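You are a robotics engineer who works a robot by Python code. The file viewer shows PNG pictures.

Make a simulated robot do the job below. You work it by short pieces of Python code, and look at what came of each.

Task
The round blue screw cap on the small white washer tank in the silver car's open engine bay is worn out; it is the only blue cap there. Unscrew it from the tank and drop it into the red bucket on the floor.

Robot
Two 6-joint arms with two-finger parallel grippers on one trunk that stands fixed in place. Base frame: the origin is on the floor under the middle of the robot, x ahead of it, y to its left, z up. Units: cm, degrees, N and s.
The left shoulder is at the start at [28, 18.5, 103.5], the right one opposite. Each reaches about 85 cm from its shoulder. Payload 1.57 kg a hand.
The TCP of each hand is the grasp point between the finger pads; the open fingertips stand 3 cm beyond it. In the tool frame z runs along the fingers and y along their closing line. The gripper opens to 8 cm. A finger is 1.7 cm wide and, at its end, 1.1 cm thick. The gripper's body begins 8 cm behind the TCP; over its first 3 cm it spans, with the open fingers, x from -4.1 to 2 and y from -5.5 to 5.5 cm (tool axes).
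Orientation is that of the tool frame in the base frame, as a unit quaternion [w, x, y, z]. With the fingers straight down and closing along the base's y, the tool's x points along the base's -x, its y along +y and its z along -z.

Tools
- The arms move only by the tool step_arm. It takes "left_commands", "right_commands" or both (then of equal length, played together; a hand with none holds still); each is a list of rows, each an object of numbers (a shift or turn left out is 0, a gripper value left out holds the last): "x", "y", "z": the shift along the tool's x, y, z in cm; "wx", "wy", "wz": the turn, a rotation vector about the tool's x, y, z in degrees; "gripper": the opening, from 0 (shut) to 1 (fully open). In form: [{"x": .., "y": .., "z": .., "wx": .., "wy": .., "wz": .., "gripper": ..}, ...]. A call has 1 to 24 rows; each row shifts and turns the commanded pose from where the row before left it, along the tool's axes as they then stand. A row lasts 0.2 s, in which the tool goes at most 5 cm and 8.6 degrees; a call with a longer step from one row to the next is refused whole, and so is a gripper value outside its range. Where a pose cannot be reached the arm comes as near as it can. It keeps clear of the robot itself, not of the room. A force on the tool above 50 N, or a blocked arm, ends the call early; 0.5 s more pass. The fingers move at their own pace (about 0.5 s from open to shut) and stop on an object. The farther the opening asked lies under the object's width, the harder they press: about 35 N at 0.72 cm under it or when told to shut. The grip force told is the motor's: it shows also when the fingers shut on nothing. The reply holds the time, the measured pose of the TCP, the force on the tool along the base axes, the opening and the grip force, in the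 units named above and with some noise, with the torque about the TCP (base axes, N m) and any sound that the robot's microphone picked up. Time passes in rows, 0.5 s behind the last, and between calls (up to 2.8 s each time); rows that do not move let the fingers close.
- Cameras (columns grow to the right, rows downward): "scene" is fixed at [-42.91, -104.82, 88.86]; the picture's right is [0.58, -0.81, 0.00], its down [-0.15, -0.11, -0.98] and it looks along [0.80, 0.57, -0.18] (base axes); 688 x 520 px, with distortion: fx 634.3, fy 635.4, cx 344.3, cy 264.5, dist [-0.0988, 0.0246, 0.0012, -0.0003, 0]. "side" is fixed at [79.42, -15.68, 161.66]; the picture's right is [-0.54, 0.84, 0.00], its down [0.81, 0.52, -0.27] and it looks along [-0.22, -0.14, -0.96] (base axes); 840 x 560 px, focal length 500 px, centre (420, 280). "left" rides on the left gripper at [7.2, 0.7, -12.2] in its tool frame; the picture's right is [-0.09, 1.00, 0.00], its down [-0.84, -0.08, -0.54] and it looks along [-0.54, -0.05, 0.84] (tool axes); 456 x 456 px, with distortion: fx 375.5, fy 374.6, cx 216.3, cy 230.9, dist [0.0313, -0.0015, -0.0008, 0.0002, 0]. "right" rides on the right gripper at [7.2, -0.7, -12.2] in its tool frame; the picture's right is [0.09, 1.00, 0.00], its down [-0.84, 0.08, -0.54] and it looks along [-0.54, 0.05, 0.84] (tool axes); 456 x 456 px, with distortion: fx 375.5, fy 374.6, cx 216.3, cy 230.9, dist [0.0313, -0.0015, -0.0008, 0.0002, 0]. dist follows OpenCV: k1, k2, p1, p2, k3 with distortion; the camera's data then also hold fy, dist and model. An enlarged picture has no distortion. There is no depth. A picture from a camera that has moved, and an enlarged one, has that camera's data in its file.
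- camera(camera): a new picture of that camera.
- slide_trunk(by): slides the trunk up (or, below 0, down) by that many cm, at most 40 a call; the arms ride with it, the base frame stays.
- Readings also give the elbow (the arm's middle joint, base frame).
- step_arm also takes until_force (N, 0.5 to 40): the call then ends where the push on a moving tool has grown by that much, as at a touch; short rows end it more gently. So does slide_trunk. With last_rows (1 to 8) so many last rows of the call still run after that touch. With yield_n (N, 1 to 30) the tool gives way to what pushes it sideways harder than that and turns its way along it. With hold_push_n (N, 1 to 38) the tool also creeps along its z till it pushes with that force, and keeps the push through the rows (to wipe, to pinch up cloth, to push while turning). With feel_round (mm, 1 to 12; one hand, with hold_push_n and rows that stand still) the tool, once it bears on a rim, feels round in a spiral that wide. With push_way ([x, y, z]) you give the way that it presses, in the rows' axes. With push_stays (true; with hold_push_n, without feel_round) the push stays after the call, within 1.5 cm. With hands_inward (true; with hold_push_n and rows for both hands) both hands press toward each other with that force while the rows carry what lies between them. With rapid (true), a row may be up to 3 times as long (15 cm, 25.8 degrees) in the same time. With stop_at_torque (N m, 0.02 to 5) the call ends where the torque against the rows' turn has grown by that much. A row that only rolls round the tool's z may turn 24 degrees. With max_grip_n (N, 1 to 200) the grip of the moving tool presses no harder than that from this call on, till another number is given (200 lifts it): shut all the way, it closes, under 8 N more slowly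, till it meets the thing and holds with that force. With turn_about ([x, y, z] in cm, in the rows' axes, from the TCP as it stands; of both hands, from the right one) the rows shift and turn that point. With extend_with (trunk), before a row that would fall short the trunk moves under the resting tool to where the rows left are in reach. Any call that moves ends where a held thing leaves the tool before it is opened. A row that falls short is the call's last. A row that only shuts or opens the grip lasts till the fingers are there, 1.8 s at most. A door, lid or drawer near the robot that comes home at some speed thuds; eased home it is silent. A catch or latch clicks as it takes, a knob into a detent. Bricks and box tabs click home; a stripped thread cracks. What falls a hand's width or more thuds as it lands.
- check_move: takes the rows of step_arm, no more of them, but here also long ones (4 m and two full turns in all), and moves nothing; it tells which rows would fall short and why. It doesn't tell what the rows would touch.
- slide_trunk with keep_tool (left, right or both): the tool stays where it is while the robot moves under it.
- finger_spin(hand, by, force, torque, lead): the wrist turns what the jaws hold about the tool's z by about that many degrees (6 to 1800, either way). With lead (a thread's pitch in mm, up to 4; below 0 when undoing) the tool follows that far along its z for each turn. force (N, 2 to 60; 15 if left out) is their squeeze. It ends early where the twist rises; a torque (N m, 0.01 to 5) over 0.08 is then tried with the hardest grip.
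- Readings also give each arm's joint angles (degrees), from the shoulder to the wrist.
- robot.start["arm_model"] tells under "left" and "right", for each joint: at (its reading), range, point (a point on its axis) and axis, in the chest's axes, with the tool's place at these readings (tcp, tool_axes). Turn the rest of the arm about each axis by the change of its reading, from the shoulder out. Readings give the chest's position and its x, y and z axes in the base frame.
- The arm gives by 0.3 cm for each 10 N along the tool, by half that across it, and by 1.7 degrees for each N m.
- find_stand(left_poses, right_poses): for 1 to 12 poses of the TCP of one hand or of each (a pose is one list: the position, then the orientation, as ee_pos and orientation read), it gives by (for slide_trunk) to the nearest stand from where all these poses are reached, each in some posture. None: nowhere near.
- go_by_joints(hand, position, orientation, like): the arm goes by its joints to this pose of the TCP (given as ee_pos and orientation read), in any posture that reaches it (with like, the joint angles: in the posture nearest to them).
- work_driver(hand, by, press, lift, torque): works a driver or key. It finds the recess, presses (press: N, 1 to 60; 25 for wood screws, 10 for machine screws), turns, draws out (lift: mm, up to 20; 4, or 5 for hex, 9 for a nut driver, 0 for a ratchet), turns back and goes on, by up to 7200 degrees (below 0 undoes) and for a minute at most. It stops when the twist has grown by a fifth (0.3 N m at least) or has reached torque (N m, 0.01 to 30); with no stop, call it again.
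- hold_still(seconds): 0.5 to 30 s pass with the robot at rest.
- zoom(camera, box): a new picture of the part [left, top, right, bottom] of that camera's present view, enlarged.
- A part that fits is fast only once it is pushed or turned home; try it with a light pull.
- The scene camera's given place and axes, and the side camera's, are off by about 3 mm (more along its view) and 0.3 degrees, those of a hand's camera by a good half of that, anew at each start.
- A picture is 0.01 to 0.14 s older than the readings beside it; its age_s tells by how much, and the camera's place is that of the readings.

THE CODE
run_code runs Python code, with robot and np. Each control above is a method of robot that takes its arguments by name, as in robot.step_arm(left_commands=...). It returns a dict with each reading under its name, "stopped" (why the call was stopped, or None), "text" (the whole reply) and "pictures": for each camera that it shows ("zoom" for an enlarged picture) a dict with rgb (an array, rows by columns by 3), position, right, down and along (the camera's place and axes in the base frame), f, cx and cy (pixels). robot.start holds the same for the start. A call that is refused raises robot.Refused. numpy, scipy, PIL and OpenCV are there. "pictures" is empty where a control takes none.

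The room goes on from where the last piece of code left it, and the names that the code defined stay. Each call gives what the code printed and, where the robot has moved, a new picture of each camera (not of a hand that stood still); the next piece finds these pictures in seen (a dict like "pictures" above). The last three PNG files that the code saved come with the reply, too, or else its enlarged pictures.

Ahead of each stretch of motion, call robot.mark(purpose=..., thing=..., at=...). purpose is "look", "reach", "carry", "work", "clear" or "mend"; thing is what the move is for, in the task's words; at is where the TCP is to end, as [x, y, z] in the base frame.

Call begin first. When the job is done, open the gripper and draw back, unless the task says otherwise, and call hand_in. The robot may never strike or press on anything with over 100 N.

Request:
begin()

```text
The code runs in /workdir/runs/start0.
time_s: 0.0
left_ee_pos: [62.66, 8.41, 92.99]
left_orientation: [0.0, 0.0, 1.0, 0.0]
left_contact_force: [0.7, -0.1, 0.4]
left_torque: [-0.05, -0.02, -0.01]
left_finger_gap: 7.99
left_grasp_force: 0.1
left_joint angles: [-16.0, 17.4, 0.0, 118.2, 0.1, 44.4, 16.0]
left_elbow: [40.71, 14.88, 133.92]
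right_ee_pos: [40.78, -45.15, 95.12]
right_orientation: [0.001, 0.001, 1.0, 0.0]
right_contact_force: [0.0, 0.6, -0.1]
right_torque: [-0.03, -0.01, -0.02]
right_finger_gap: 8.02
right_grasp_force: 0.1
right_joint angles: [64.4, 5.4, 0.0, 130.0, 0.1, 44.6, -64.4]
right_elbow: [30.75, -24.34, 135.79]
trunk travel left (down, up): [-63.0, 36.0]
chest position: [28.06, -0.05, 103.45]
chest axes: [[1.0, -0.0002, -0.0001], [0.0002, 1.0, 0.0], [0.0001, 0.0, 1.0]]
at 0 s; pictures: scene, right, left, side
```

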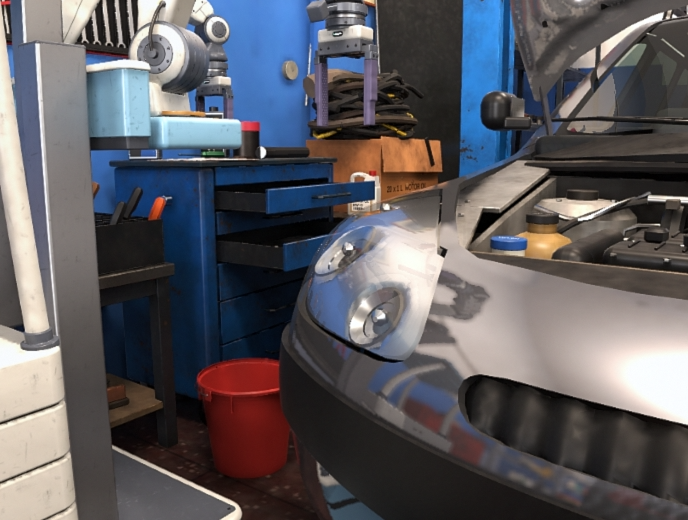

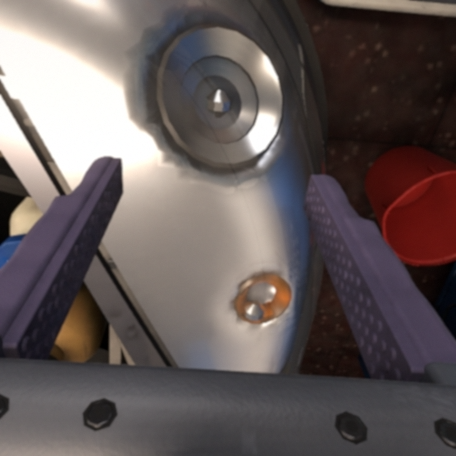

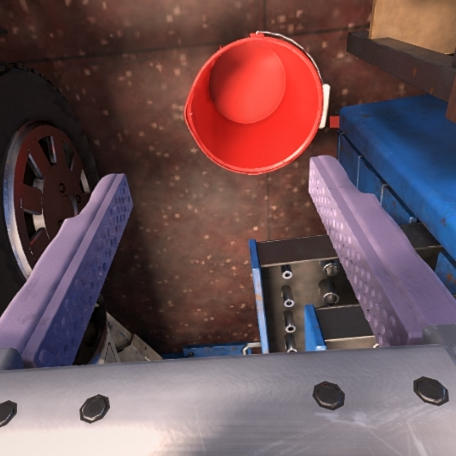

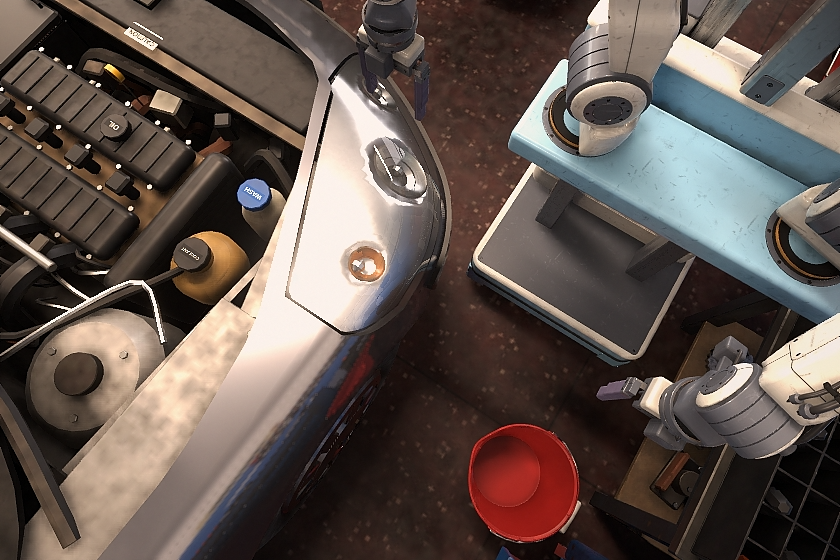

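```python
from PIL import Image
print(robot.start.keys())
for k,p in robot.start['pictures'].items():
    print(k,{a:b for a,b in p.items() if a!='rgb'})
print(robot.start['arm_model'])
z1=robot.zoom(camera='side',box=[205,145,305,245])['pictures']['zoom']
z2=robot.zoom(camera='scene',box=[460,195,570,295])['pictures']['zoom']
z3=robot.zoom(camera='side',box=[150,100,400,350])['pictures']['zoom']
for z in (z1,z2,z3): print(z['rgb'].shape,{a:b for a,b in z.items() if a!='rgb'})
```

```text
dict_keys(['stopped', 'text', 'time_s', 'left_ee_pos', 'left_orientation', 'left_contact_force', 'left_torque', 'left_finger_gap', 'left_grasp_force', 'left_joint angles', 'left_elbow', 'right_ee_pos', 'right_orientation', 'right_contact_force', 'right_torque', 'right_finger_gap', 'right_grasp_force', 'right_joint angles', 'right_elbow', 'trunk travel left (down, up)', 'chest position', 'chest axes', 'pictures', 'arm_model'])
scene {'position': array([ -42.91, -104.82,   88.86]), 'right': array([ 0.5825, -0.8129,  0.    ]), 'down': array([-0.1494, -0.1071, -0.983 ]), 'along': array([ 0.799 ,  0.5726, -0.1838]), 'f': 634.3, 'cx': 344.3, 'cy': 264.5, 'fy': 635.4, 'dist': array([-0.0988,  0.0246,  0.0012, -0.0003,  0.    ]), 'model': 'radial', 'age_s': 0.017}
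right {'position': array([ 33.67, -45.74, 107.2 ]), 'right': array([-0.0916,  0.9958, -0.001 ]), 'down': array([0.836 , 0.0775, 0.5433]), 'along': array([ 0.5411,  0.049 , -0.8395]), 'f': 375.5, 'cx': 216.3, 'cy': 230.9, 'fy': 374.6, 'dist': array([ 0.0313, -0.0015, -0.0008,  0.0002,  0.    ]), 'model': 'radial', 'age_s': 0.015}
left {'position': array([ 55.54,   9.13, 104.96]), 'right': array([ 0.0933,  0.9957, -0.0019]), 'down': array([ 0.8361, -0.0774,  0.5432]), 'along': array([ 0.5407, -0.0522, -0.8396]), 'f': 375.5, 'cx': 216.3, 'cy': 230.9, 'fy': 374.6, 'dist': array([ 0.0313, -0.0015, -0.0008,  0.0002,  0.    ]), 'model': 'radial', 'age_s': 0.04}
side {'position': array([ 79.42, -15.68, 161.66]), 'right': array([-0.544 ,  0.8391,  0.    ]), 'down': array([ 0.8089,  0.5244, -0.266 ]), 'along': array([-0.2232, -0.1447, -0.964 ]), 'f': 499.9, 'cx': 420.0, 'cy': 280.0, 'age_s': 0.015}
{'left': {'at': [-16.02, 17.36, 0.0, 118.2, 0.05, 44.41, 15.95], 'range': [[-112.0, 112.0], [-18.0, 155.0], [0.0, 0.0], [2.0, 147.0], [-164.0, 164.0], [-115.0, 115.0], [-172.0, 172.0]], 'point': [[-0.01, 18.5, -9.99], [-0.01, 18.5, 0.01], [2.82, 17.69, 9.42], [12.67, 14.86, 30.32], [21.38, 12.36, 26.14], [34.72, 8.53, 11.99], [34.72, 8.53, 4.99]], 'axis': [[-0.0001, 0.0, 1.0], [0.276, 0.9612, 0.0], [0.0, 0.0, 0.0], [0.276, 0.9612, 0.0], [-0.673, 0.1932, 0.714], [0.2753, 0.9613, -0.0006], [-0.0003, 0.0008, 1.0]], 'slides': [False, False, False, False, False, False, False], 'tcp': [34.73, 8.52, -10.51], 'tool_axes': [[-1.0, 0.0005, -0.0003], [0.0005, 1.0, -0.0008], [0.0003, -0.0008, -1.0]]}, 'right': {'at': [64.36, 5.4, 0.0, 130.04, 0.07, 44.55, -64.41], 'range': [[-112.0, 112.0], [-18.0, 155.0], [0.0, 0.0], [2.0, 147.0], [-164.0, 164.0], [-115.0, 115.0], [-172.0, 172.0]], 'point': [[-0.01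, -18.5, -9.99], [-0.01, -18.5, 0.01], [0.39, -19.33, 9.83], [2.86, -24.47, 32.39], [6.78, -32.65, 28.24], [12.8, -45.18, 14.12], [12.81, -45.18, 7.12]], 'axis': [[0.0001, 0.0, -1.0], [0.9015, 0.4328, 0.0], [0.0, 0.0, 0.0], [0.9015, 0.4328, 0.0], [0.3037, -0.6326, -0.7125], [0.9019, 0.432, 0.0009], [0.0009, 0.0002, -1.0]], 'slides': [False, False, False, False, False, False, False], 'tcp': [12.82, -45.18, -8.38], 'tool_axes': [[-1.0, 0.0, -0.0009], [0.0, 1.0, 0.0002], [0.0009, 0.0002, -1.0]]}}
(560, 840, 3) {'position': array([ 79.42, -15.68, 161.66]), 'right': array([-0.544 ,  0.8391,  0.    ]), 'down': array([ 0.8089,  0.5244, -0.266 ]), 'along': array([-0.2232, -0.1447, -0.964 ]), 'f': 2799.6, 'cx': 1344.0, 'cy': 756.0, 'age_s': 0.015}
(516, 688, 3) {'position': array([ -42.91, -104.82,   88.86]), 'right': array([ 0.5825, -0.8129,  0.    ]), 'down': array([-0.1494, -0.1071, -0.983 ]), 'along': array([ 0.799 ,  0.5726, -0.1838]), 'f': 3235.7, 'cx': -536.3, 'cy': 359.3, 'age_s': 0.017}
(560, 840, 3) {'position': array([ 79.42, -15.68, 161.66]), 'right': array([-0.544 ,  0.8391,  0.    ]), 'down': array([ 0.8089,  0.5244, -0.266 ]), 'along': array([-0.2232, -0.1447, -0.964 ]), 'f': 1119.8, 'cx': 744.8, 'cy': 403.2, 'age_s': 0.015}
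at 0 s; pictures: 002_zoom.png, 003_zoom.png, 004_zoom.png
```

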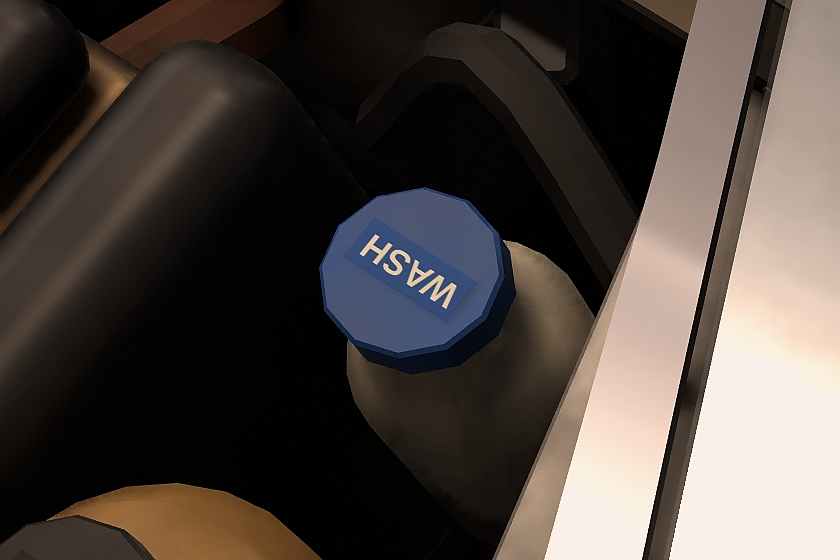

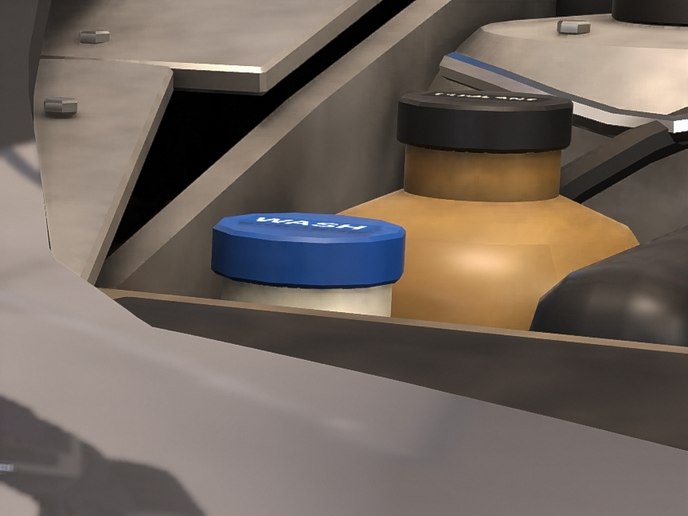

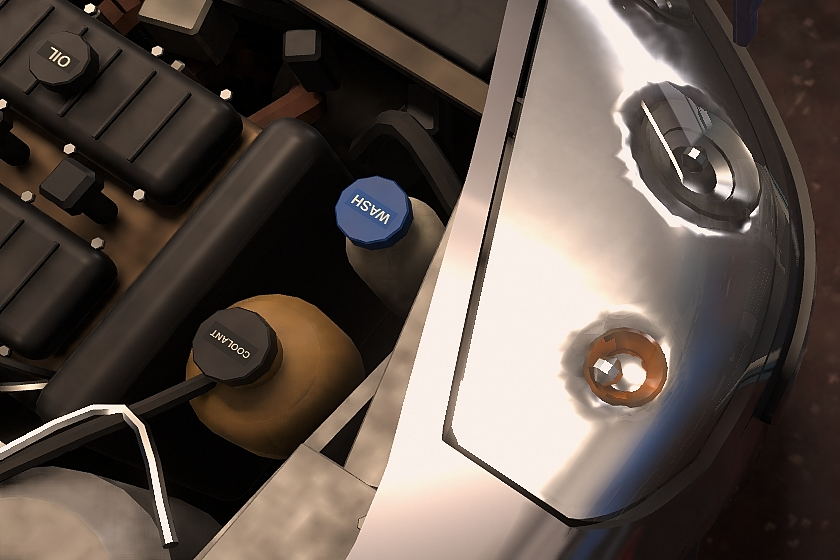

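```python
import cv2
from scipy.spatial.transform import Rotation as Rot
def ray(p,u,v):
    if 'dist' in p and p.get('dist') is not None:
        K=np.array([[p['f'],0,p['cx']],[0,p.get('fy',p['f']),p['cy']],[0,0,1]])
        x,y=cv2.undistortPoints(np.array([[[u,v]]],float),K,np.array(p['dist'],float))[0,0]
    else:
        x,y=(u-p['cx'])/p['f'],(v-p['cy'])/p['f']
    d=np.array(p['right'])*x+np.array(p['down'])*y+np.array(p['along'])
    return np.array(p['position'],float),d/np.linalg.norm(d)
def tri(*rs):
    A=np.zeros((3,3));b=np.zeros(3)
    for o,d in rs:
        M=np.eye(3)-np.outer(d,d);A+=M;b+=M@o
    X=np.linalg.solve(A,b)
    return X,[float(np.linalg.norm(np.cross(X-o,d))) for o,d in rs]
def onz(p,u,v,z):
    o,d=ray(p,u,v);return o+d*(z-o[2])/d[2]
def proj(p,X):
    d=np.array(X,float)-p['position'];x=d@p['right']/(d@p['along']);y=d@p['down']/(d@p['along'])
    if p.get('dist') is not None:
        k1,k2,p1,p2,k3=p['dist'];r=x*x+y*y;s=1+k1*r+k2*r*r
        x,y=x*s+2*p1*x*y+p2*(r+2*x*x),y*s+p1*(r+2*y*y)+2*p2*x*y
    return np.array([p['cx']+p['f']*x,p['cy']+p.get('fy',p['f'])*y])
C,e=tri(ray(z1,411,270),ray(z2,309,225));print(C,e)
for uv in [(321,268),(503,276),(424,188),(400,354)]: print(onz(z1,*uv,C[2]))
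print('width scene',(406-212)/z2['f']*((C-z2['position'])@z2['along']), 'height', (287-240)/z2['f']*((C-z2['position'])@z2['along']))
print('coolant',tri(ray(z3,232,344),ray(z2,486,98)))
P=robot.start['pictures']
print('bucket rim',tri(ray(P['side'],524,483),ray(P['left'],256,105),ray(P['scene'],247,377)))
print('bucket bottom', onz(P['side'],506,470,0.5), onz(P['left'],247,83,0.5))
z4=robot.zoom(camera='scene',box=[380,0,688,300])['pictures']['zoom']
z5=robot.zoom(camera='scene',box=[170,330,330,500])['pictures']['zoom']
z6=robot.zoom(camera='side',box=[430,400,630,560])['pictures']['zoom']
```

```text
[ 61.8130383 -65.1056028  73.2991089] [0.17994360456772243, 0.17994360456770686]
[ 63.49162461 -67.94000979  73.2991089 ]
[ 60.32464177 -62.50426111  73.2991089 ]
[ 59.1709082  -66.83401029  73.2991089 ]
[ 64.53867852 -63.68141338  73.2991089 ]
width scene 6.5516602485306885 height 1.5872578952625895
coolant (array([ 77.86268932, -65.57460757,  76.25774946]), [0.1388274404753945, 0.1388274404753888])
bucket rim (array([77.65728154, 15.24412627, 25.1948553 ]), [0.7577202110136094, 0.9378657389186715, 0.28853597391146346])
bucket bottom [78.00627883 14.42547664  0.5       ] [77.37885794 14.99260684  0.5       ]
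at 0 s; pictures: 005_zoom.png, 006_zoom.png, 007_zoom.png
```

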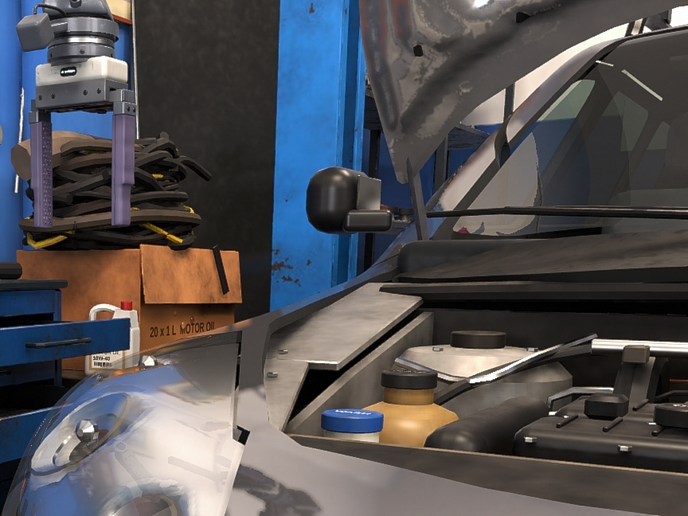

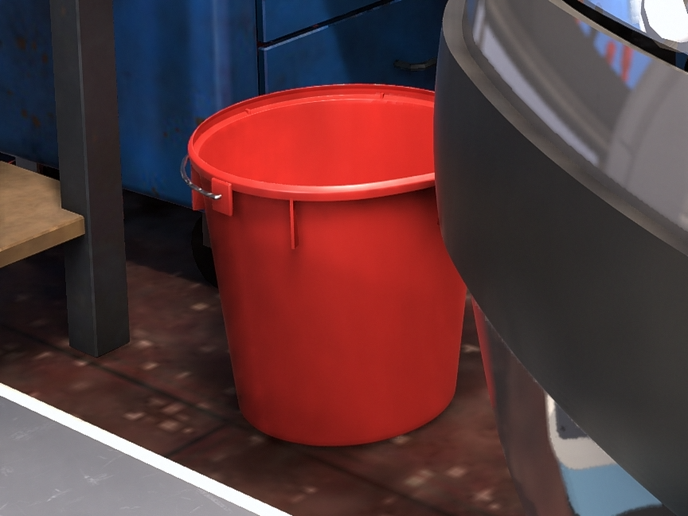

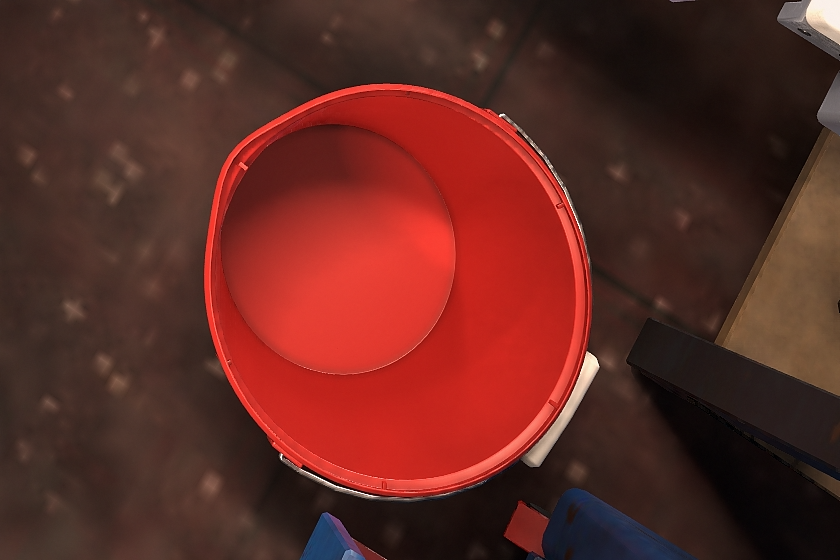

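```python
for z in (68,72,76):
    print(z,[np.round(onz(z1,*uv,z),1) for uv in [(495,560),(620,260),(640,210),(695,0)]])
    print('hose',[np.round(onz(z1,*uv,z),1) for uv in [(300,110),(360,200),(100,450)]])
print('indicator',tri(ray(z3,623,368),ray(P['right'],263,297)))
print('lamp',tri(ray(z3,692,156),ray(P['right'],219,100),ray(P['scene'],379,317)))
z7=robot.zoom(camera='scene',box=[280,0,420,140])['pictures']['zoom']
z8=robot.zoom(camera='right',box=[0,150,200,380])['pictures']['zoom']
z9=robot.zoom(camera='scene',box=[60,40,400,340])['pictures']['zoom']
```

```text
68 [array([ 68. , -58.9,  68. ]), array([ 56.4, -62.1,  68. ]), array([ 54.3, -62.7,  68. ]), array([ 46.3, -66.2,  68. ])]
hose [array([ 57.9, -75.7,  68. ]), array([ 59.6, -71.6,  68. ]), array([ 72.4, -73.3,  68. ])]
72 [array([ 68.5, -57. ,  72. ]), array([ 57.3, -60.1,  72. ]), array([ 55.4, -60.7,  72. ]), array([ 47.7, -64. ,  72. ])]
hose [array([ 58.9, -73.2,  72. ]), array([ 60.5, -69.2,  72. ]), array([ 72.7, -70.8,  72. ])]
76 [array([ 69. , -55.2,  76. ]), array([ 58.3, -58.2,  76. ]), array([ 56.5, -58.7,  76. ]), array([ 49.1, -61.8,  76. ])]
hose [array([ 59.8, -70.6,  76. ]), array([ 61.3, -66.8,  76. ]), array([ 73. , -68.4,  76. ])]
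indicator (array([ 62.31790667, -38.10736418,  75.87962968]), [0.24908865932700047, 0.2490886593270039])
lamp (array([ 42.15578055, -47.53754627,  62.99749423]), [3.463503220245873, 3.7367539318837535, 3.5006153278259133])
at 0 s; pictures: 008_zoom.png, 009_zoom.png, 010_zoom.png
```

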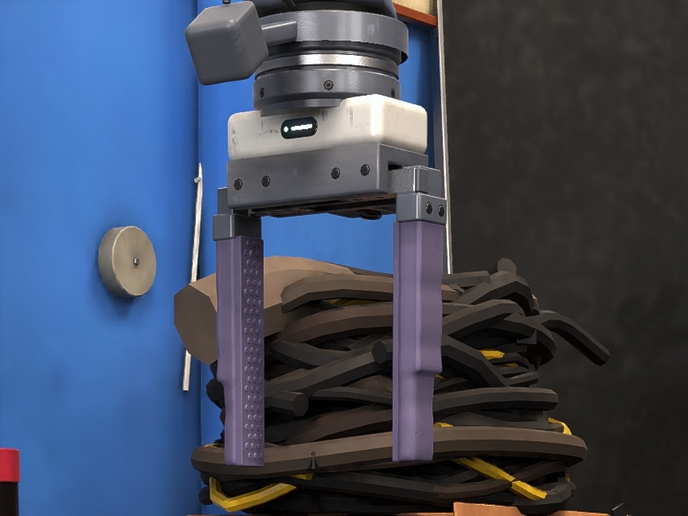

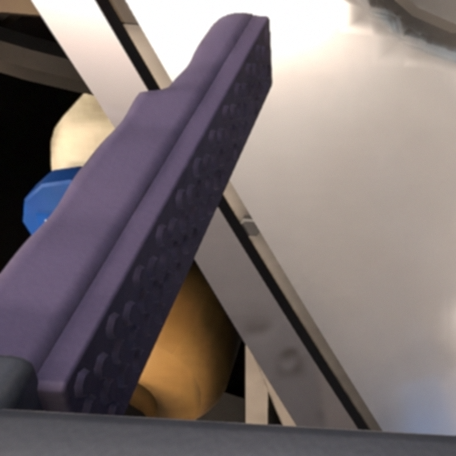

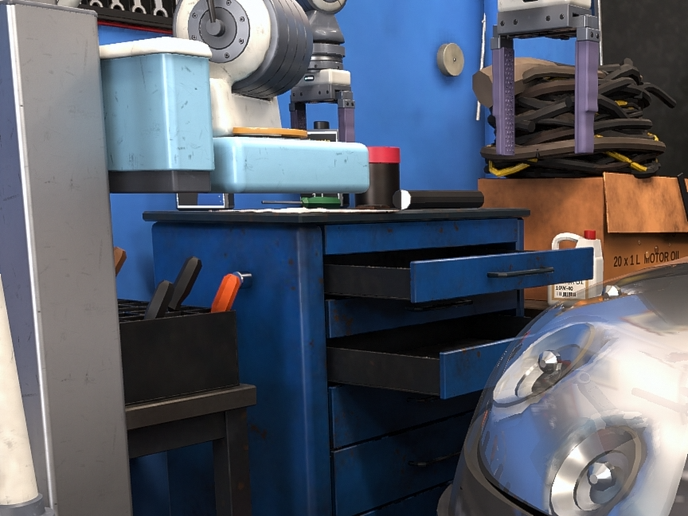

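```python
def plane(p,a,b):
    o,d1=ray(p,*a);_,d2=ray(p,*b);n=np.cross(d1,d2);return o,n/np.linalg.norm(n)
def online(p,uv,pl):
    o,d=ray(p,*uv);return o+d*((pl[0]-o)@pl[1])/(d@pl[1])
pl=plane(z8,(30,0),(305,420))
for uv in [(695,0),(620,260),(545,560)]:
    X=online(z1,uv,pl);print('fender edge',X.round(1),np.linalg.norm((X-C)[:2]).round(1))
# drawers
print('upper drawer corner',tri(ray(z9,412,261),ray(P['left'],307,306)))
print('lower drawer corner',tri(ray(z9,441,351),ray(P['left'],252,240)))
print('bench corner',tri(ray(z9,256,385),ray(P['left'],348,32)), tri(ray(z9,256,385),ray(P['left'],370,38)))
print('bench leg foot',onz(z6,628,363,0),onz(P['left'],348,50,0),onz(z5,128,343,0))
print('cab corner',tri(ray(z9,322,226),ray(P['left'],455,255)))
print('chest plate',tri(ray(z9,367,144),ray(P['side'],510,140)))
for uv in [(450,190),(440,270),(410,335),(380,400),(300,515),(420,110)]:
    print(uv,[onz(P['side'],*uv,z).round(0) for z in (30,50,65)])
za=robot.zoom(camera='side',box=[480,300,840,560])['pictures']['zoom']
zb=robot.zoom(camera='left',box=[156,0,456,360])['pictures']['zoom']
```

```text
fender edge [ 49.7 -60.9  77.7] 12.8
fender edge [ 58.6 -57.5  77.3] 8.2
fender edge [ 68.4 -53.   77.9] 13.8
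upper drawer corner (array([85.50782057, 15.02255461, 76.59835963]), [1.511081469385654, 1.5110814693856351])
lower drawer corner (array([86.62049613, 10.23586698, 62.04153019]), [1.6043532546484875, 1.604353254648465])
bench corner (array([60.80726411, 22.72616111, 59.57925359]), [0.2416558056876517, 0.24165580568763959]) (array([62.01410538, 24.93552709, 59.18943712]), [0.2150717038690305, 0.21507170386901925])
bench leg foot [72.61604954 40.19837883  0.        ] [72.1647608  40.62285541  0.        ] [72.06522623 40.2180065   0.        ]
cab corner (array([74.42238133, 23.88551211, 82.95004725]), [1.2821758075122318, 1.282175807512254])
chest plate (array([ 36.90855947, -26.21424512,  93.24021086]), [0.4420498254557454, 0.4420498254557492])
(450, 190) [array([ 22., -43.,  30.]), array([ 30., -39.,  50.]), array([ 37., -36.,  65.])]
(440, 270) [array([ 44., -32.,  30.]), array([ 49., -30.,  50.]), array([ 53., -28.,  65.])]
(410, 335) [array([ 63., -29.,  30.]), array([ 66., -27.,  50.]), array([ 67., -26.,  65.])]
(380, 400) [array([ 81., -27.,  30.]), array([ 81., -25.,  50.]), array([ 81., -24.,  65.])]
(300, 515) [array([114., -28.,  30.]), array([109., -26.,  50.]), array([105., -25.,  65.])]
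(420, 110) [array([  4., -64.,  30.]), array([ 16., -57.,  50.]), array([ 24., -51.,  65.])]
at 0 s; pictures: 011_zoom.png, 012_zoom.png
```

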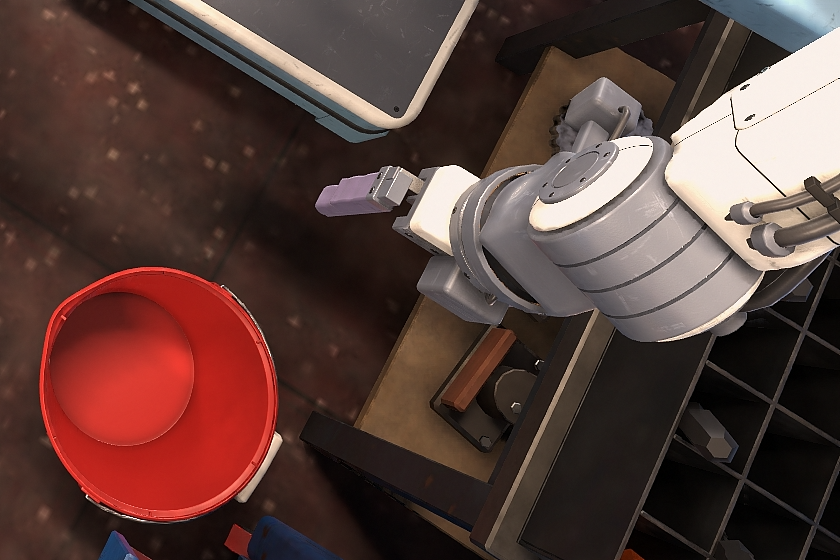

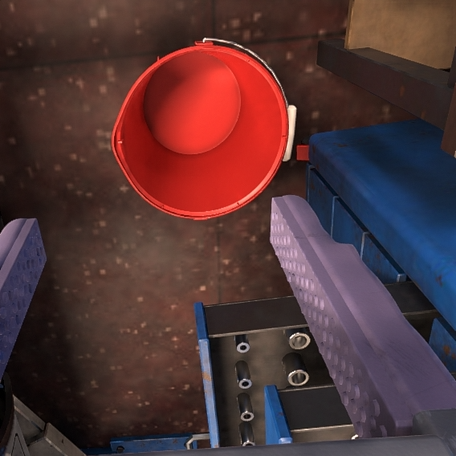

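```python
print('lower drawer corner',tri(ray(z6,325,514),ray(zb,195,304)), tri(ray(z6,325,514),ray(zb,195,304),ray(z9,441,398)))
print('lower drawer top',tri(ray(z6,349,551),ray(zb,200,338)), tri(ray(z6,349,551),ray(zb,200,338),ray(z9,441,351)))
print('upper drawer bottom',tri(ray(zb,265,386),ray(z9,412,302)))
print('upper drawer top',tri(ray(zb,270,436),ray(z9,412,261)))
print('bench corner',tri(ray(za,470,541),ray(z9,256,402)),tri(ray(za,480,548),ray(z9,256,386)))
print('cab bottom corner',tri(ray(z6,570,490),ray(zb,310,137)))
for uv in [(590,315),(700,15),(520,545),(665,440),(712,340)]:
    print(uv,onz(za,*uv,56).round(0),onz(za,*uv,70).round(0))
print('orange handle',tri(ray(za,630,552),ray(z9,225,300)))
print('plate', [onz(P['side'],*uv,93).round(0) for uv in [(510,140),(565,60),(838,320),(700,255)]])
zc=robot.zoom(camera='scene',box=[60,150,260,460])['pictures']['zoom']
```

```text
lower drawer corner (array([91.00886201, 11.17213514, 53.65174571]), [0.06616159964577399, 0.0661615996457677]) (array([90.65163562, 11.30841512, 54.10355073]), [0.4212098707727848, 0.11480955608724783, 0.5261155465302528])
lower drawer top (array([91.05669655, 11.29864848, 60.69083579]), [0.010956058109267334, 0.01095605810926057]) (array([90.47179066, 11.23941428, 61.94830827]), [0.5220336139673007, 0.3268703027890326, 0.394219167759528])
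upper drawer bottom (array([89.79911905, 17.10826301, 70.22430099]), [0.21799468753288667, 0.2179946875328756])
upper drawer top (array([88.85571094, 16.11333577, 77.19113296]), [0.1574901842421323, 0.15749018424213201])
bench corner (array([73.90597086, 39.14745044, 52.81569118]), [0.23125723861996791, 0.23125723861994466]) (array([73.98208725, 38.84384525, 55.59314573]), [0.3567822531484019, 0.35678225314838813])
cab bottom corner (array([83.69152278, 37.06722816, 10.41160124]), [0.02187651441260382, 0.021876514412597057])
(590, 315) [51. 39. 56.] [55. 31. 70.]
(700, 15) [18. 36. 56.] [26. 29. 70.]
(520, 545) [72. 41. 56.] [73. 34. 70.]
(665, 440) [57. 49. 56.] [60. 40. 70.]
(712, 340) [47. 49. 56.] [51. 40. 70.]
orange handle (array([69.12188729, 40.32404276, 70.84194013]), [0.12124756780968218, 0.12124756780966514])
plate [array([ 37., -27.,  93.]), array([ 20., -26.,  93.]), array([37., 26., 93.]), array([38.,  6., 93.])]
at 0 s; pictures: 013_zoom.png
```

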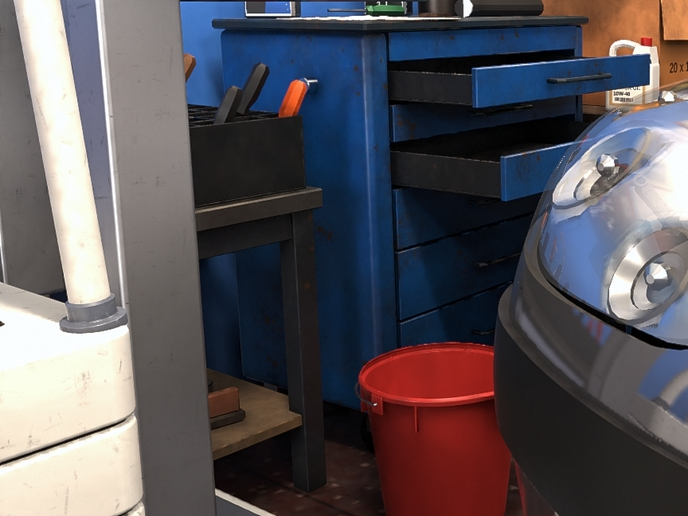

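```python
pl=plane(z2,(170,68),(84,281))
for uv in [(495,560),(560,404),(620,260)]:
    X=online(z1,uv,pl);print('plate edge',X.round(1),np.linalg.norm((X-C)[:2]).round(1))
pl=plane(z2,(105,288),(445,0))
for uv in [(315,452),(380,385)]:
    X=online(z3,uv,pl);print('ledge',X.round(1))
def q2R(q): return Rot.from_quat([q[1],q[2],q[3],q[0]])
def R2q(R): x,y,z,w=R.as_quat(); return [float(w),float(x),float(y),float(z)]
R0=q2R([0,0,1,0])
def yawR(a): return Rot.from_euler('z',a,degrees=True)*R0
def rows_from(p,R,poses,grip=None):
    rows=[];p=np.array(p,float)
    for i,(p2,R2) in enumerate(poses):
        d=R.inv().apply(np.array(p2)-p);w=(R.inv()*R2).as_rotvec(degrees=True)
        r=dict(zip(['x','y','z','wx','wy','wz'],map(float,[*d,*w])))
        if grip is not None: r['gripper']=float(grip[i] if hasattr(grip,'__len__') else grip)
        rows.append(r);p=np.array(p2,float);R=R2
    return rows
S=robot.start
for a in (-45,-75,-105):
    rows=rows_from(S['right_ee_pos'],q2R(S['right_orientation']),[([C[0],C[1],85],yawR(a)),([C[0],C[1],74.3],yawR(a))])
    print(a,robot.check_move(right_commands=rows)['text'])
for tilt in (0,20,30,40):
    Rd=Rot.from_euler('z',33.8,degrees=True)*Rot.from_euler('y',-tilt,degrees=True)*R0
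    print(tilt,Rd.apply([0,0,1]).round(2),robot.find_stand(right_poses=[[76.5,14,33]+R2q(Rd)])['text'])
```

```text
plate edge [ 68.9 -55.7  74.9] 11.8
plate edge [ 63.2 -57.6  74.1] 7.6
plate edge [ 57.7 -59.5  73.3] 7.0
ledge [ 81.3 -55.8  73.4]
ledge [ 73.9 -55.7  71.5]
-45 every row is in reach
-75 every row is in reach
-105 every row is in reach
0 [ 0.  0. -1.] by: None
20 [ 0.28  0.19 -0.94] by: None
30 [ 0.42  0.28 -0.87] by: None
40 [ 0.53  0.36 -0.77] by: None
at 0 s; pictures: scene, side
```

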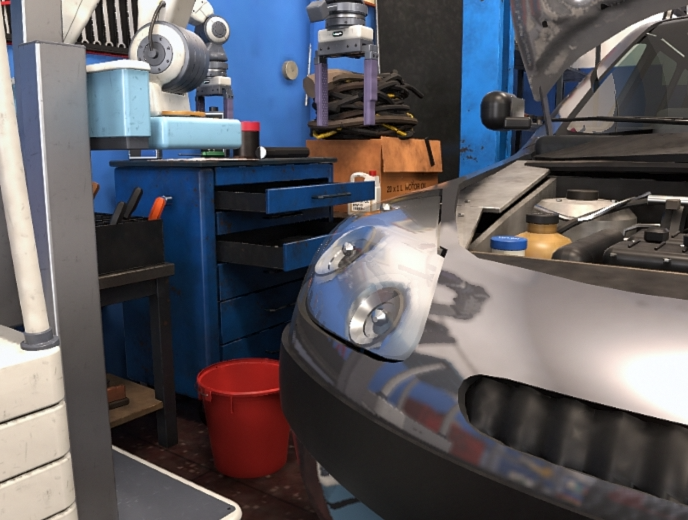

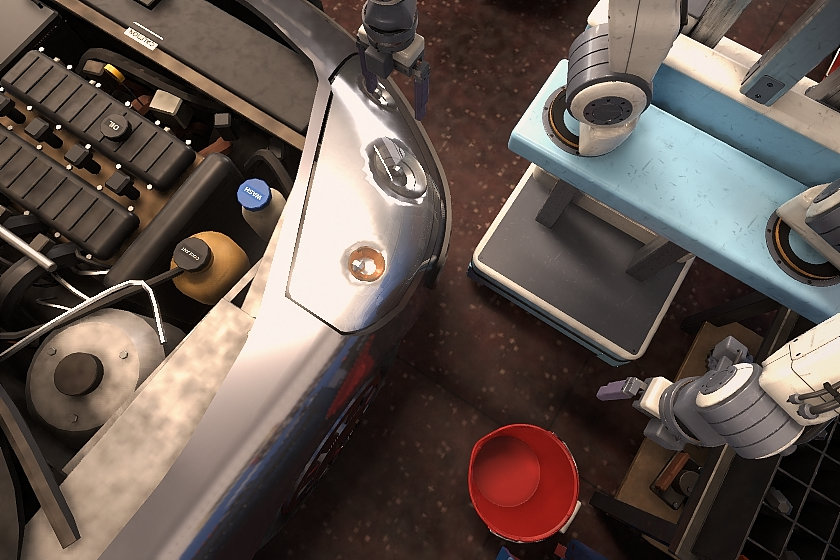

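```python
for z in (35,40,45,50,60,70):
  for tilt in (0,30,45):
    Rd=Rot.from_euler('z',33.8,degrees=True)*Rot.from_euler('y',-tilt,degrees=True)*R0
    print(z,tilt,robot.find_stand(right_poses=[[76.5,14,z]+R2q(Rd)])['text'], '| straight ahead', robot.find_stand(right_poses=[[86.4,-18.5,z]+R2q(Rot.from_euler('y',-tilt,degrees=True)*R0)])['text'])
Rd=Rot.from_euler('z',33.8,degrees=True)*Rot.from_euler('y',-30,degrees=True)*R0
rr=rows_from(S['right_ee_pos'],q2R(S['right_orientation']),[([75,-20,90],R0),([76.5,14,65],Rd),([76.5,14,55],Rd),([76.5,14,48],Rd),([76.5,14,33],Rd)])
L=([57,27,97],R0)
lr=rows_from(S['left_ee_pos'],q2R(S['left_orientation']),[L]*5)
print(robot.check_move(right_commands=rr,left_commands=lr)['text'])
```

```text
35 0 by: None | straight ahead by: -40.0
35 30 by: None | straight ahead by: -40.0
35 45 by: None | straight ahead by: -30.0
40 0 by: None | straight ahead by: -40.0
40 30 by: None | straight ahead by: -30.0
40 45 by: -10.0 | straight ahead by: -30.0
45 0 by: None | straight ahead by: -30.0
45 30 by: None | straight ahead by: -30.0
45 45 by: None | straight ahead by: -20.0
50 0 by: None | straight ahead by: -30.0
50 30 by: None | straight ahead by: -20.0
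50 45 by: 0.0 | straight ahead by: -20.0
60 0 by: None | straight ahead by: -20.0
60 30 by: None | straight ahead by: -10.0
60 45 by: -60.0 | straight ahead by: -10.0
70 0 by: None | straight ahead by: -10.0
70 30 by: None | straight ahead by: 0.0
70 45 by: -50.0 | straight ahead by: 0.0
right hand would fall short: row 2, 3, 4, 5 (row 2: the arm can't take that pose from this posture; short by 9.1 cm and 10.0 degrees; the last pose is in reach with the trunk moved by -15.0 cm; with extend_with the robot looks for a place from which the rows are in reach)
at 0 s; pictures: scene, side
```

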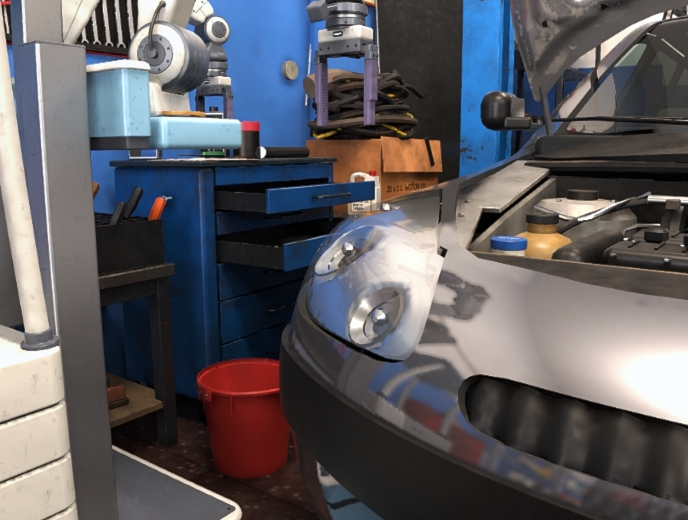

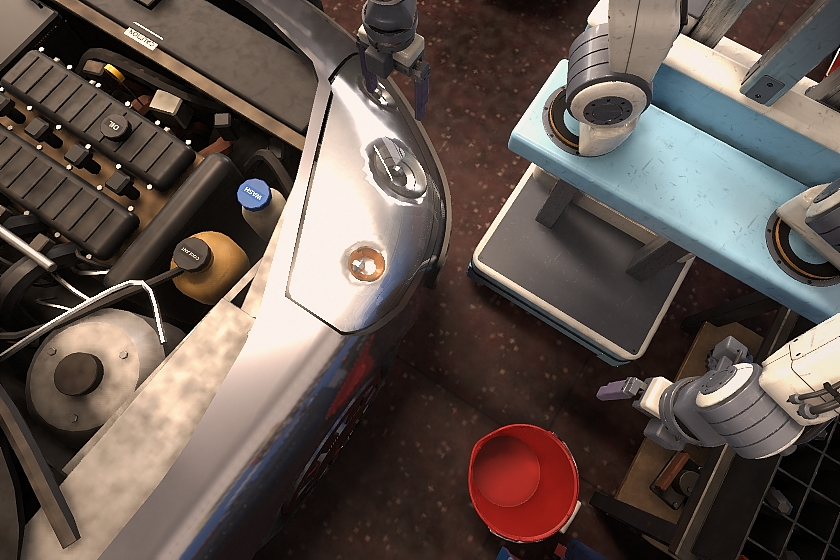

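```python
from scipy.spatial.transform import Slerp
from math import comb
def bez(Ps,t):
    n=len(Ps)-1;return sum(comb(n,i)*(1-t)**(n-i)*t**i*np.array(Ps[i],float) for i in range(n+1))
def ease(n,a=2.5):
    v=np.array([min(1,(i+1)/a,(n-i)/a) for i in range(n)]);return np.cumsum(v)/v.sum()
def curve(Ps,Ra,Rb,n,a=2.5):
    ts=np.linspace(0,1,400);pts=np.array([bez(Ps,t) for t in ts])
    s=np.r_[0,np.cumsum(np.linalg.norm(np.diff(pts,axis=0),axis=1))];s/=s[-1]
    sl=Slerp([0,1],Rot.concatenate([Ra,Rb]))
    return [(bez(Ps,np.interp(u,s,ts)),sl(min(u,1))) for u in ease(n,a)]
def mx(rows): return max(np.linalg.norm([r['x'],r['y'],r['z']]) for r in rows),max(np.linalg.norm([r['wx'],r['wy'],r['wz']]) for r in rows)
p0=np.array(S['right_ee_pos']);Ra=q2R(S['right_orientation'])
pre=np.array([C[0],C[1],80.0])
rows=rows_from(p0,Ra,curve([p0,[C[0],C[1],97],pre],Ra,yawR(-45),12))
print(mx(rows))
robot.mark(purpose='reach',thing='blue screw cap on the washer tank',at=[float(C[0]),float(C[1]),74.2])
r=robot.step_arm(right_commands=rows);print(r['text'])
```

```text
(np.float64(3.5832727310248296), np.float64(4.315917999534606))
time_s: 3.0
left_ee_pos: [62.67, 8.4, 92.98]
left_orientation: [0.0, 0.0, 1.0, 0.0]
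left_contact_force: [-0.3, 0.1, 1.1]
left_torque: [-0.01, 0.0, 0.0]
left_finger_gap: 7.99
left_grasp_force: 0.0
left_joint angles: [-16.0, 17.4, 0.0, 118.2, 0.0, 44.4, 16.0]
left_elbow: [40.68, 14.76, 133.68]
right_ee_pos: [62.06, -65.18, 80.0]
right_orientation: [-0.003, 0.384, 0.923, -0.001]
right_contact_force: [0.2, 0.0, -0.5]
right_torque: [-0.01, 0.02, 0.0]
right_finger_gap: 8.02
right_grasp_force: 0.0
right_joint angles: [53.9, 64.0, 0.0, 57.5, -0.3, 58.8, -8.6]
right_elbow: [46.23, -43.71, 114.96]
right joints allow a turn about the tool's z of: [180.0, -160.0]
trunk travel left (down, up): [-63.0, 36.0]
chest position: [28.06, -0.05, 103.45]
chest axes: [[1.0, 0.0, -0.0001], [0.0, 1.0, 0.0001], [0.0001, -0.0001, 1.0]]
at 3 s; pictures: scene, right, side
```

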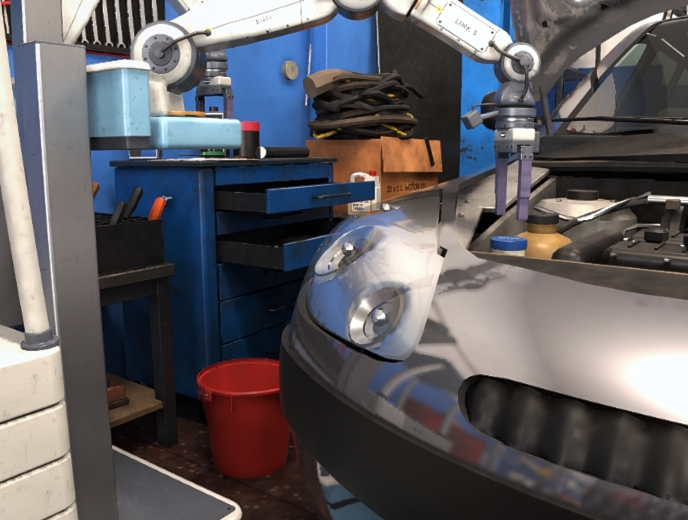

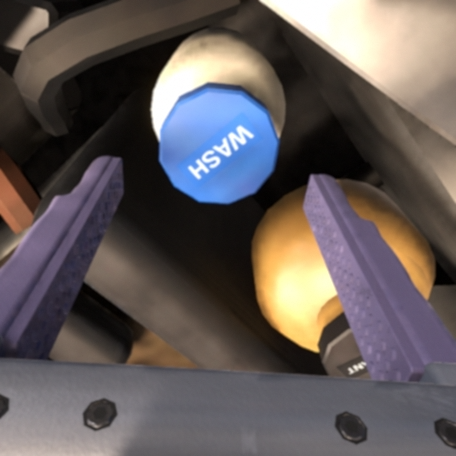

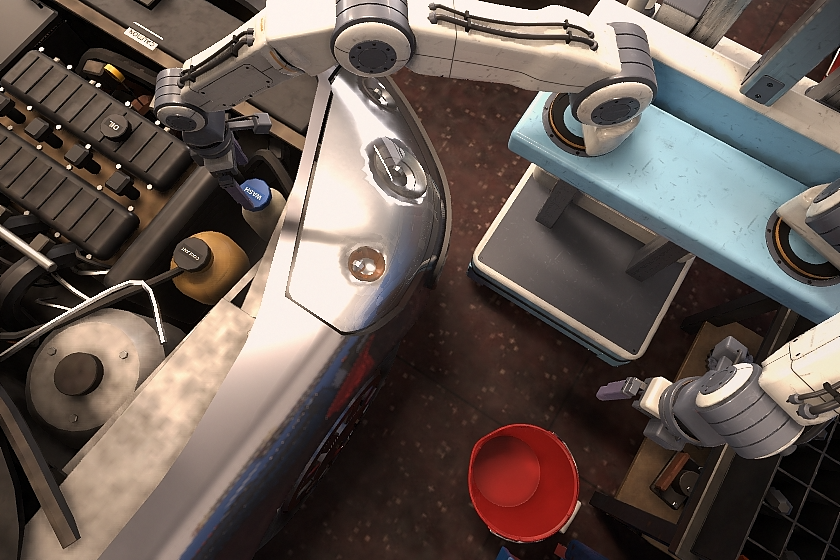

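```python
h1r=robot.zoom(camera='right',box=[90,10,350,270]);h1=h1r['pictures']['zoom']
h2=robot.zoom(camera='scene',box=[455,180,570,270])['pictures']['zoom']
h3=robot.zoom(camera='side',box=[190,140,310,240])['pictures']['zoom']
print(h1r['text'])
for z in (h1,h2,h3): print(z['position'],proj(z,C))
```

```text
1.76 times; it has an f, cx and cy of its own
[ 56.46 -60.4   92.22] [217.83731173 246.68324996]
[ -42.91 -104.82   88.86] [324.87068814 333.7972037 ]
[ 79.42 -15.68 161.66] [444.39512074 299.55886911]
at 3 s; pictures: 062_zoom.png, 063_zoom.png, 064_zoom.png
```

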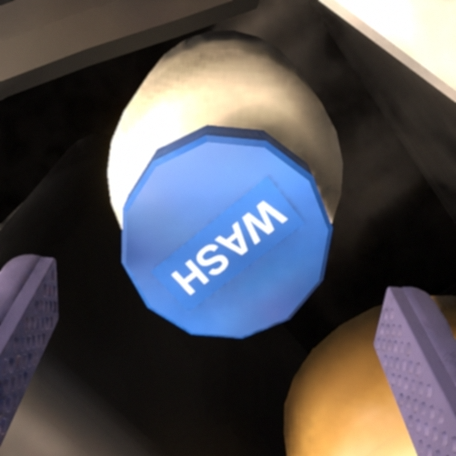

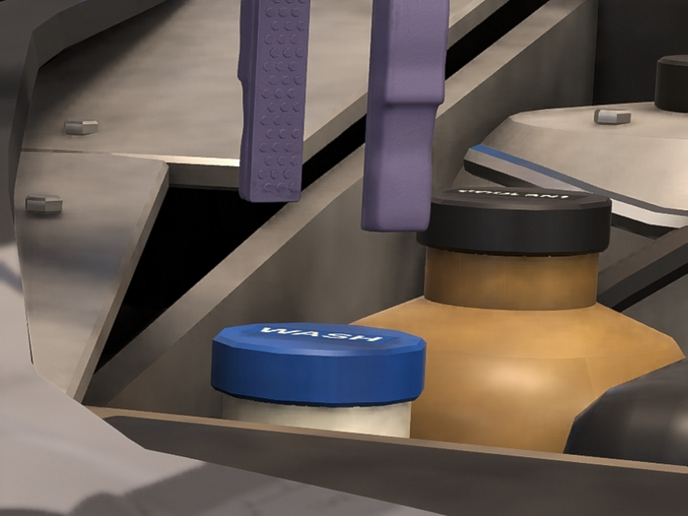

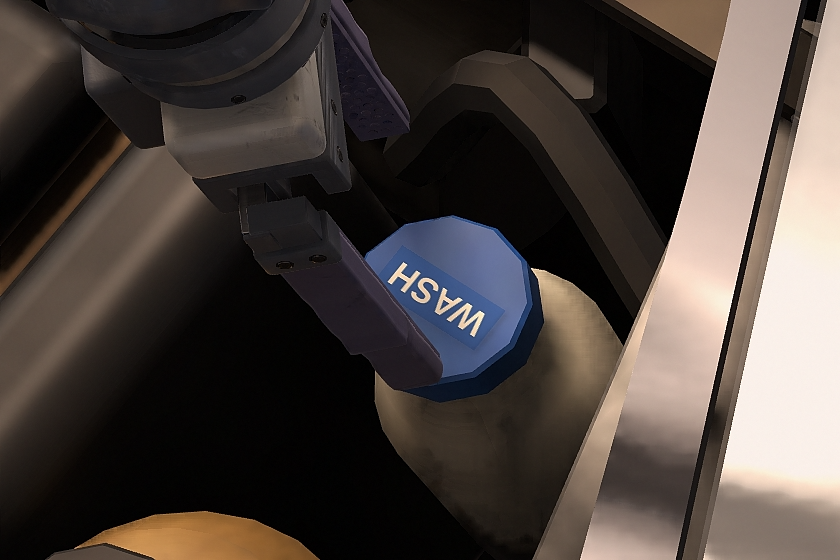

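```python
rs=robot.camera(camera='right');print(rs.keys(),rs['text'])
pc=rs['pictures']['right'];print({a:b for a,b in pc.items() if a!='rgb'})
# tool pose from the camera pose
def camM(p): return np.array([p['right'],p['down'],p['along']]).T
Rt0=q2R(S['right_orientation']);Mct=Rt0.as_matrix().T@camM(P['right']);tct=Rt0.inv().apply(P['right']['position']-np.array(S['right_ee_pos']))
def toolpose(p):
    R=Rot.from_matrix(camM(p)@Mct.T);return p['position']-R.apply(tct),R
pt,Rt=toolpose(h1);print(pt,R2q(Rt),tct)
for nm,z in (('hand',h1),('scene',h2),('side',h3)):
    print(nm,[proj(z,pt+Rt.apply([sx*.85,sy*4,3])).round(0) for sy in (-1,1) for sx in (-1,1)])
corn=[(207,135),(266,140),(312,176),(333,227),(323,279),(290,320),(242,339),(192,335),(148,308),(121,262),(123,208),(155,159)]
for z in (72.8,73.1,73.4):
    X=np.array([onz(h1,*c,z) for c in corn]);m=X.mean(0);print(z,m.round(2),np.linalg.norm(X-m,axis=1).round(2),(np.degrees(np.arctan2(*(X-m)[:,[1,0]].T))%30).round(0))
print(tri(ray(h1,229,247),ray(z1,409,270),ray(h2,320,334)))
```

```text
dict_keys(['stopped', 'text', 'taken', 'pictures']) taken
{'position': array([ 56.46, -60.4 ,  92.22]), 'right': array([ 0.6413,  0.7673, -0.0036]), 'down': array([ 0.6481, -0.5391,  0.5379]), 'along': array([ 0.4108, -0.3473, -0.843 ]), 'f': 375.5, 'cx': 216.3, 'cy': 230.9, 'fy': 374.6, 'dist': array([ 0.0313, -0.0015, -0.0008,  0.0002,  0.    ]), 'model': 'radial', 'age_s': 0.045}
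[ 61.81303335 -64.99888151  80.0947403 ] [-0.002526017990831309, 0.38478397903001993, 0.9230029450947965, -0.0006870671489143117] [  7.08463161  -0.60419463 -12.09419463]
hand [array([ 60., 315.]), array([ 57., 252.]), array([370., 341.]), array([384., 281.])]
scene [array([411., 223.]), array([357., 224.]), array([300., 196.]), array([249., 196.])]
side [array([371., 149.]), array([422., 139.]), array([399., 366.]), array([451., 356.])]
72.8 [ 62.08 -65.01  72.8 ] [3.27 3.29 3.25 3.28 3.26 3.31 3.31 3.31 3.3  3.31 3.28 3.28] [30.  0.  0.  0.  0. 30. 30.  0.  0. 30. 30. 29.]
73.1 [ 61.99 -64.94  73.1 ] [3.22 3.24 3.2  3.23 3.21 3.26 3.26 3.26 3.25 3.26 3.23 3.23] [30.  0.  0.  0.  0. 30. 30.  0.  0. 30. 30. 29.]
73.4 [ 61.9  -64.87  73.4 ] [3.17 3.19 3.15 3.18 3.16 3.21 3.21 3.21 3.2  3.21 3.17 3.18] [30.  0.  0.  0.  0. 30. 30.  0.  0. 30. 30. 29.]
(array([ 61.9573951 , -64.99467113,  73.38267088]), [0.16581552359099502, 0.272368343848504, 0.15018975461738754])
at 3 s; pictures: none, as the robot has not moved
```

```python
tct=np.array([7.2,-0.7,-12.2])
pt,Rt=toolpose(h1);print(pt)
C=np.array([61.95,-64.92,73.25])
G=np.array([C[0],C[1],74.1])
Rg=yawR(-45)
rows=rows_from(pt,Rg,curve([pt,[G[0],G[1],78],G],Rg,Rg,4,2))
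robot.mark(purpose='reach',thing='blue screw cap on the washer tank',at=G.tolist())
r=robot.step_arm(right_commands=rows);print(r['text'])
h2=robot.zoom(camera='scene',box=[455,190,570,280])['pictures']['zoom']
h1=robot.zoom(camera='right',box=[90,50,350,310])['pictures']['zoom']
```

```text
[ 61.96173987 -65.01332252  79.98815166]
time_s: 4.4
left_ee_pos: [62.67, 8.4, 92.98]
left_orientation: [0.0, 0.0, 1.0, 0.0]
left_contact_force: [-0.2, 0.5, -0.1]
left_torque: [-0.02, -0.01, 0.03]
left_finger_gap: 7.99
left_grasp_force: 0.1
left_joint angles: [-16.0, 17.4, 0.0, 118.2, 0.1, 44.4, 16.0]
left_elbow: [40.68, 14.76, 133.68]
right_ee_pos: [61.96, -64.96, 74.0]
right_orientation: [-0.003, 0.384, 0.923, -0.001]
right_contact_force: [0.3, -0.5, 0.6]
right_torque: [0.0, -0.03, -0.02]
right_finger_gap: 8.02
right_grasp_force: 0.1
right_joint angles: [53.8, 70.5, 0.0, 56.3, -0.3, 53.5, -8.5]
right_elbow: [46.84, -44.51, 110.88]
right joints allow a turn about the tool's z of: [180.0, -160.0]
trunk travel left (down, up): [-63.0, 36.0]
chest position: [28.06, -0.05, 103.45]
chest axes: [[1.0, 0.0, -0.0001], [0.0, 1.0, 0.0001], [0.0001, -0.0001, 1.0]]
at 4 s; pictures: scene, right, side, 067_zoom.png, 068_zoom.png
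```

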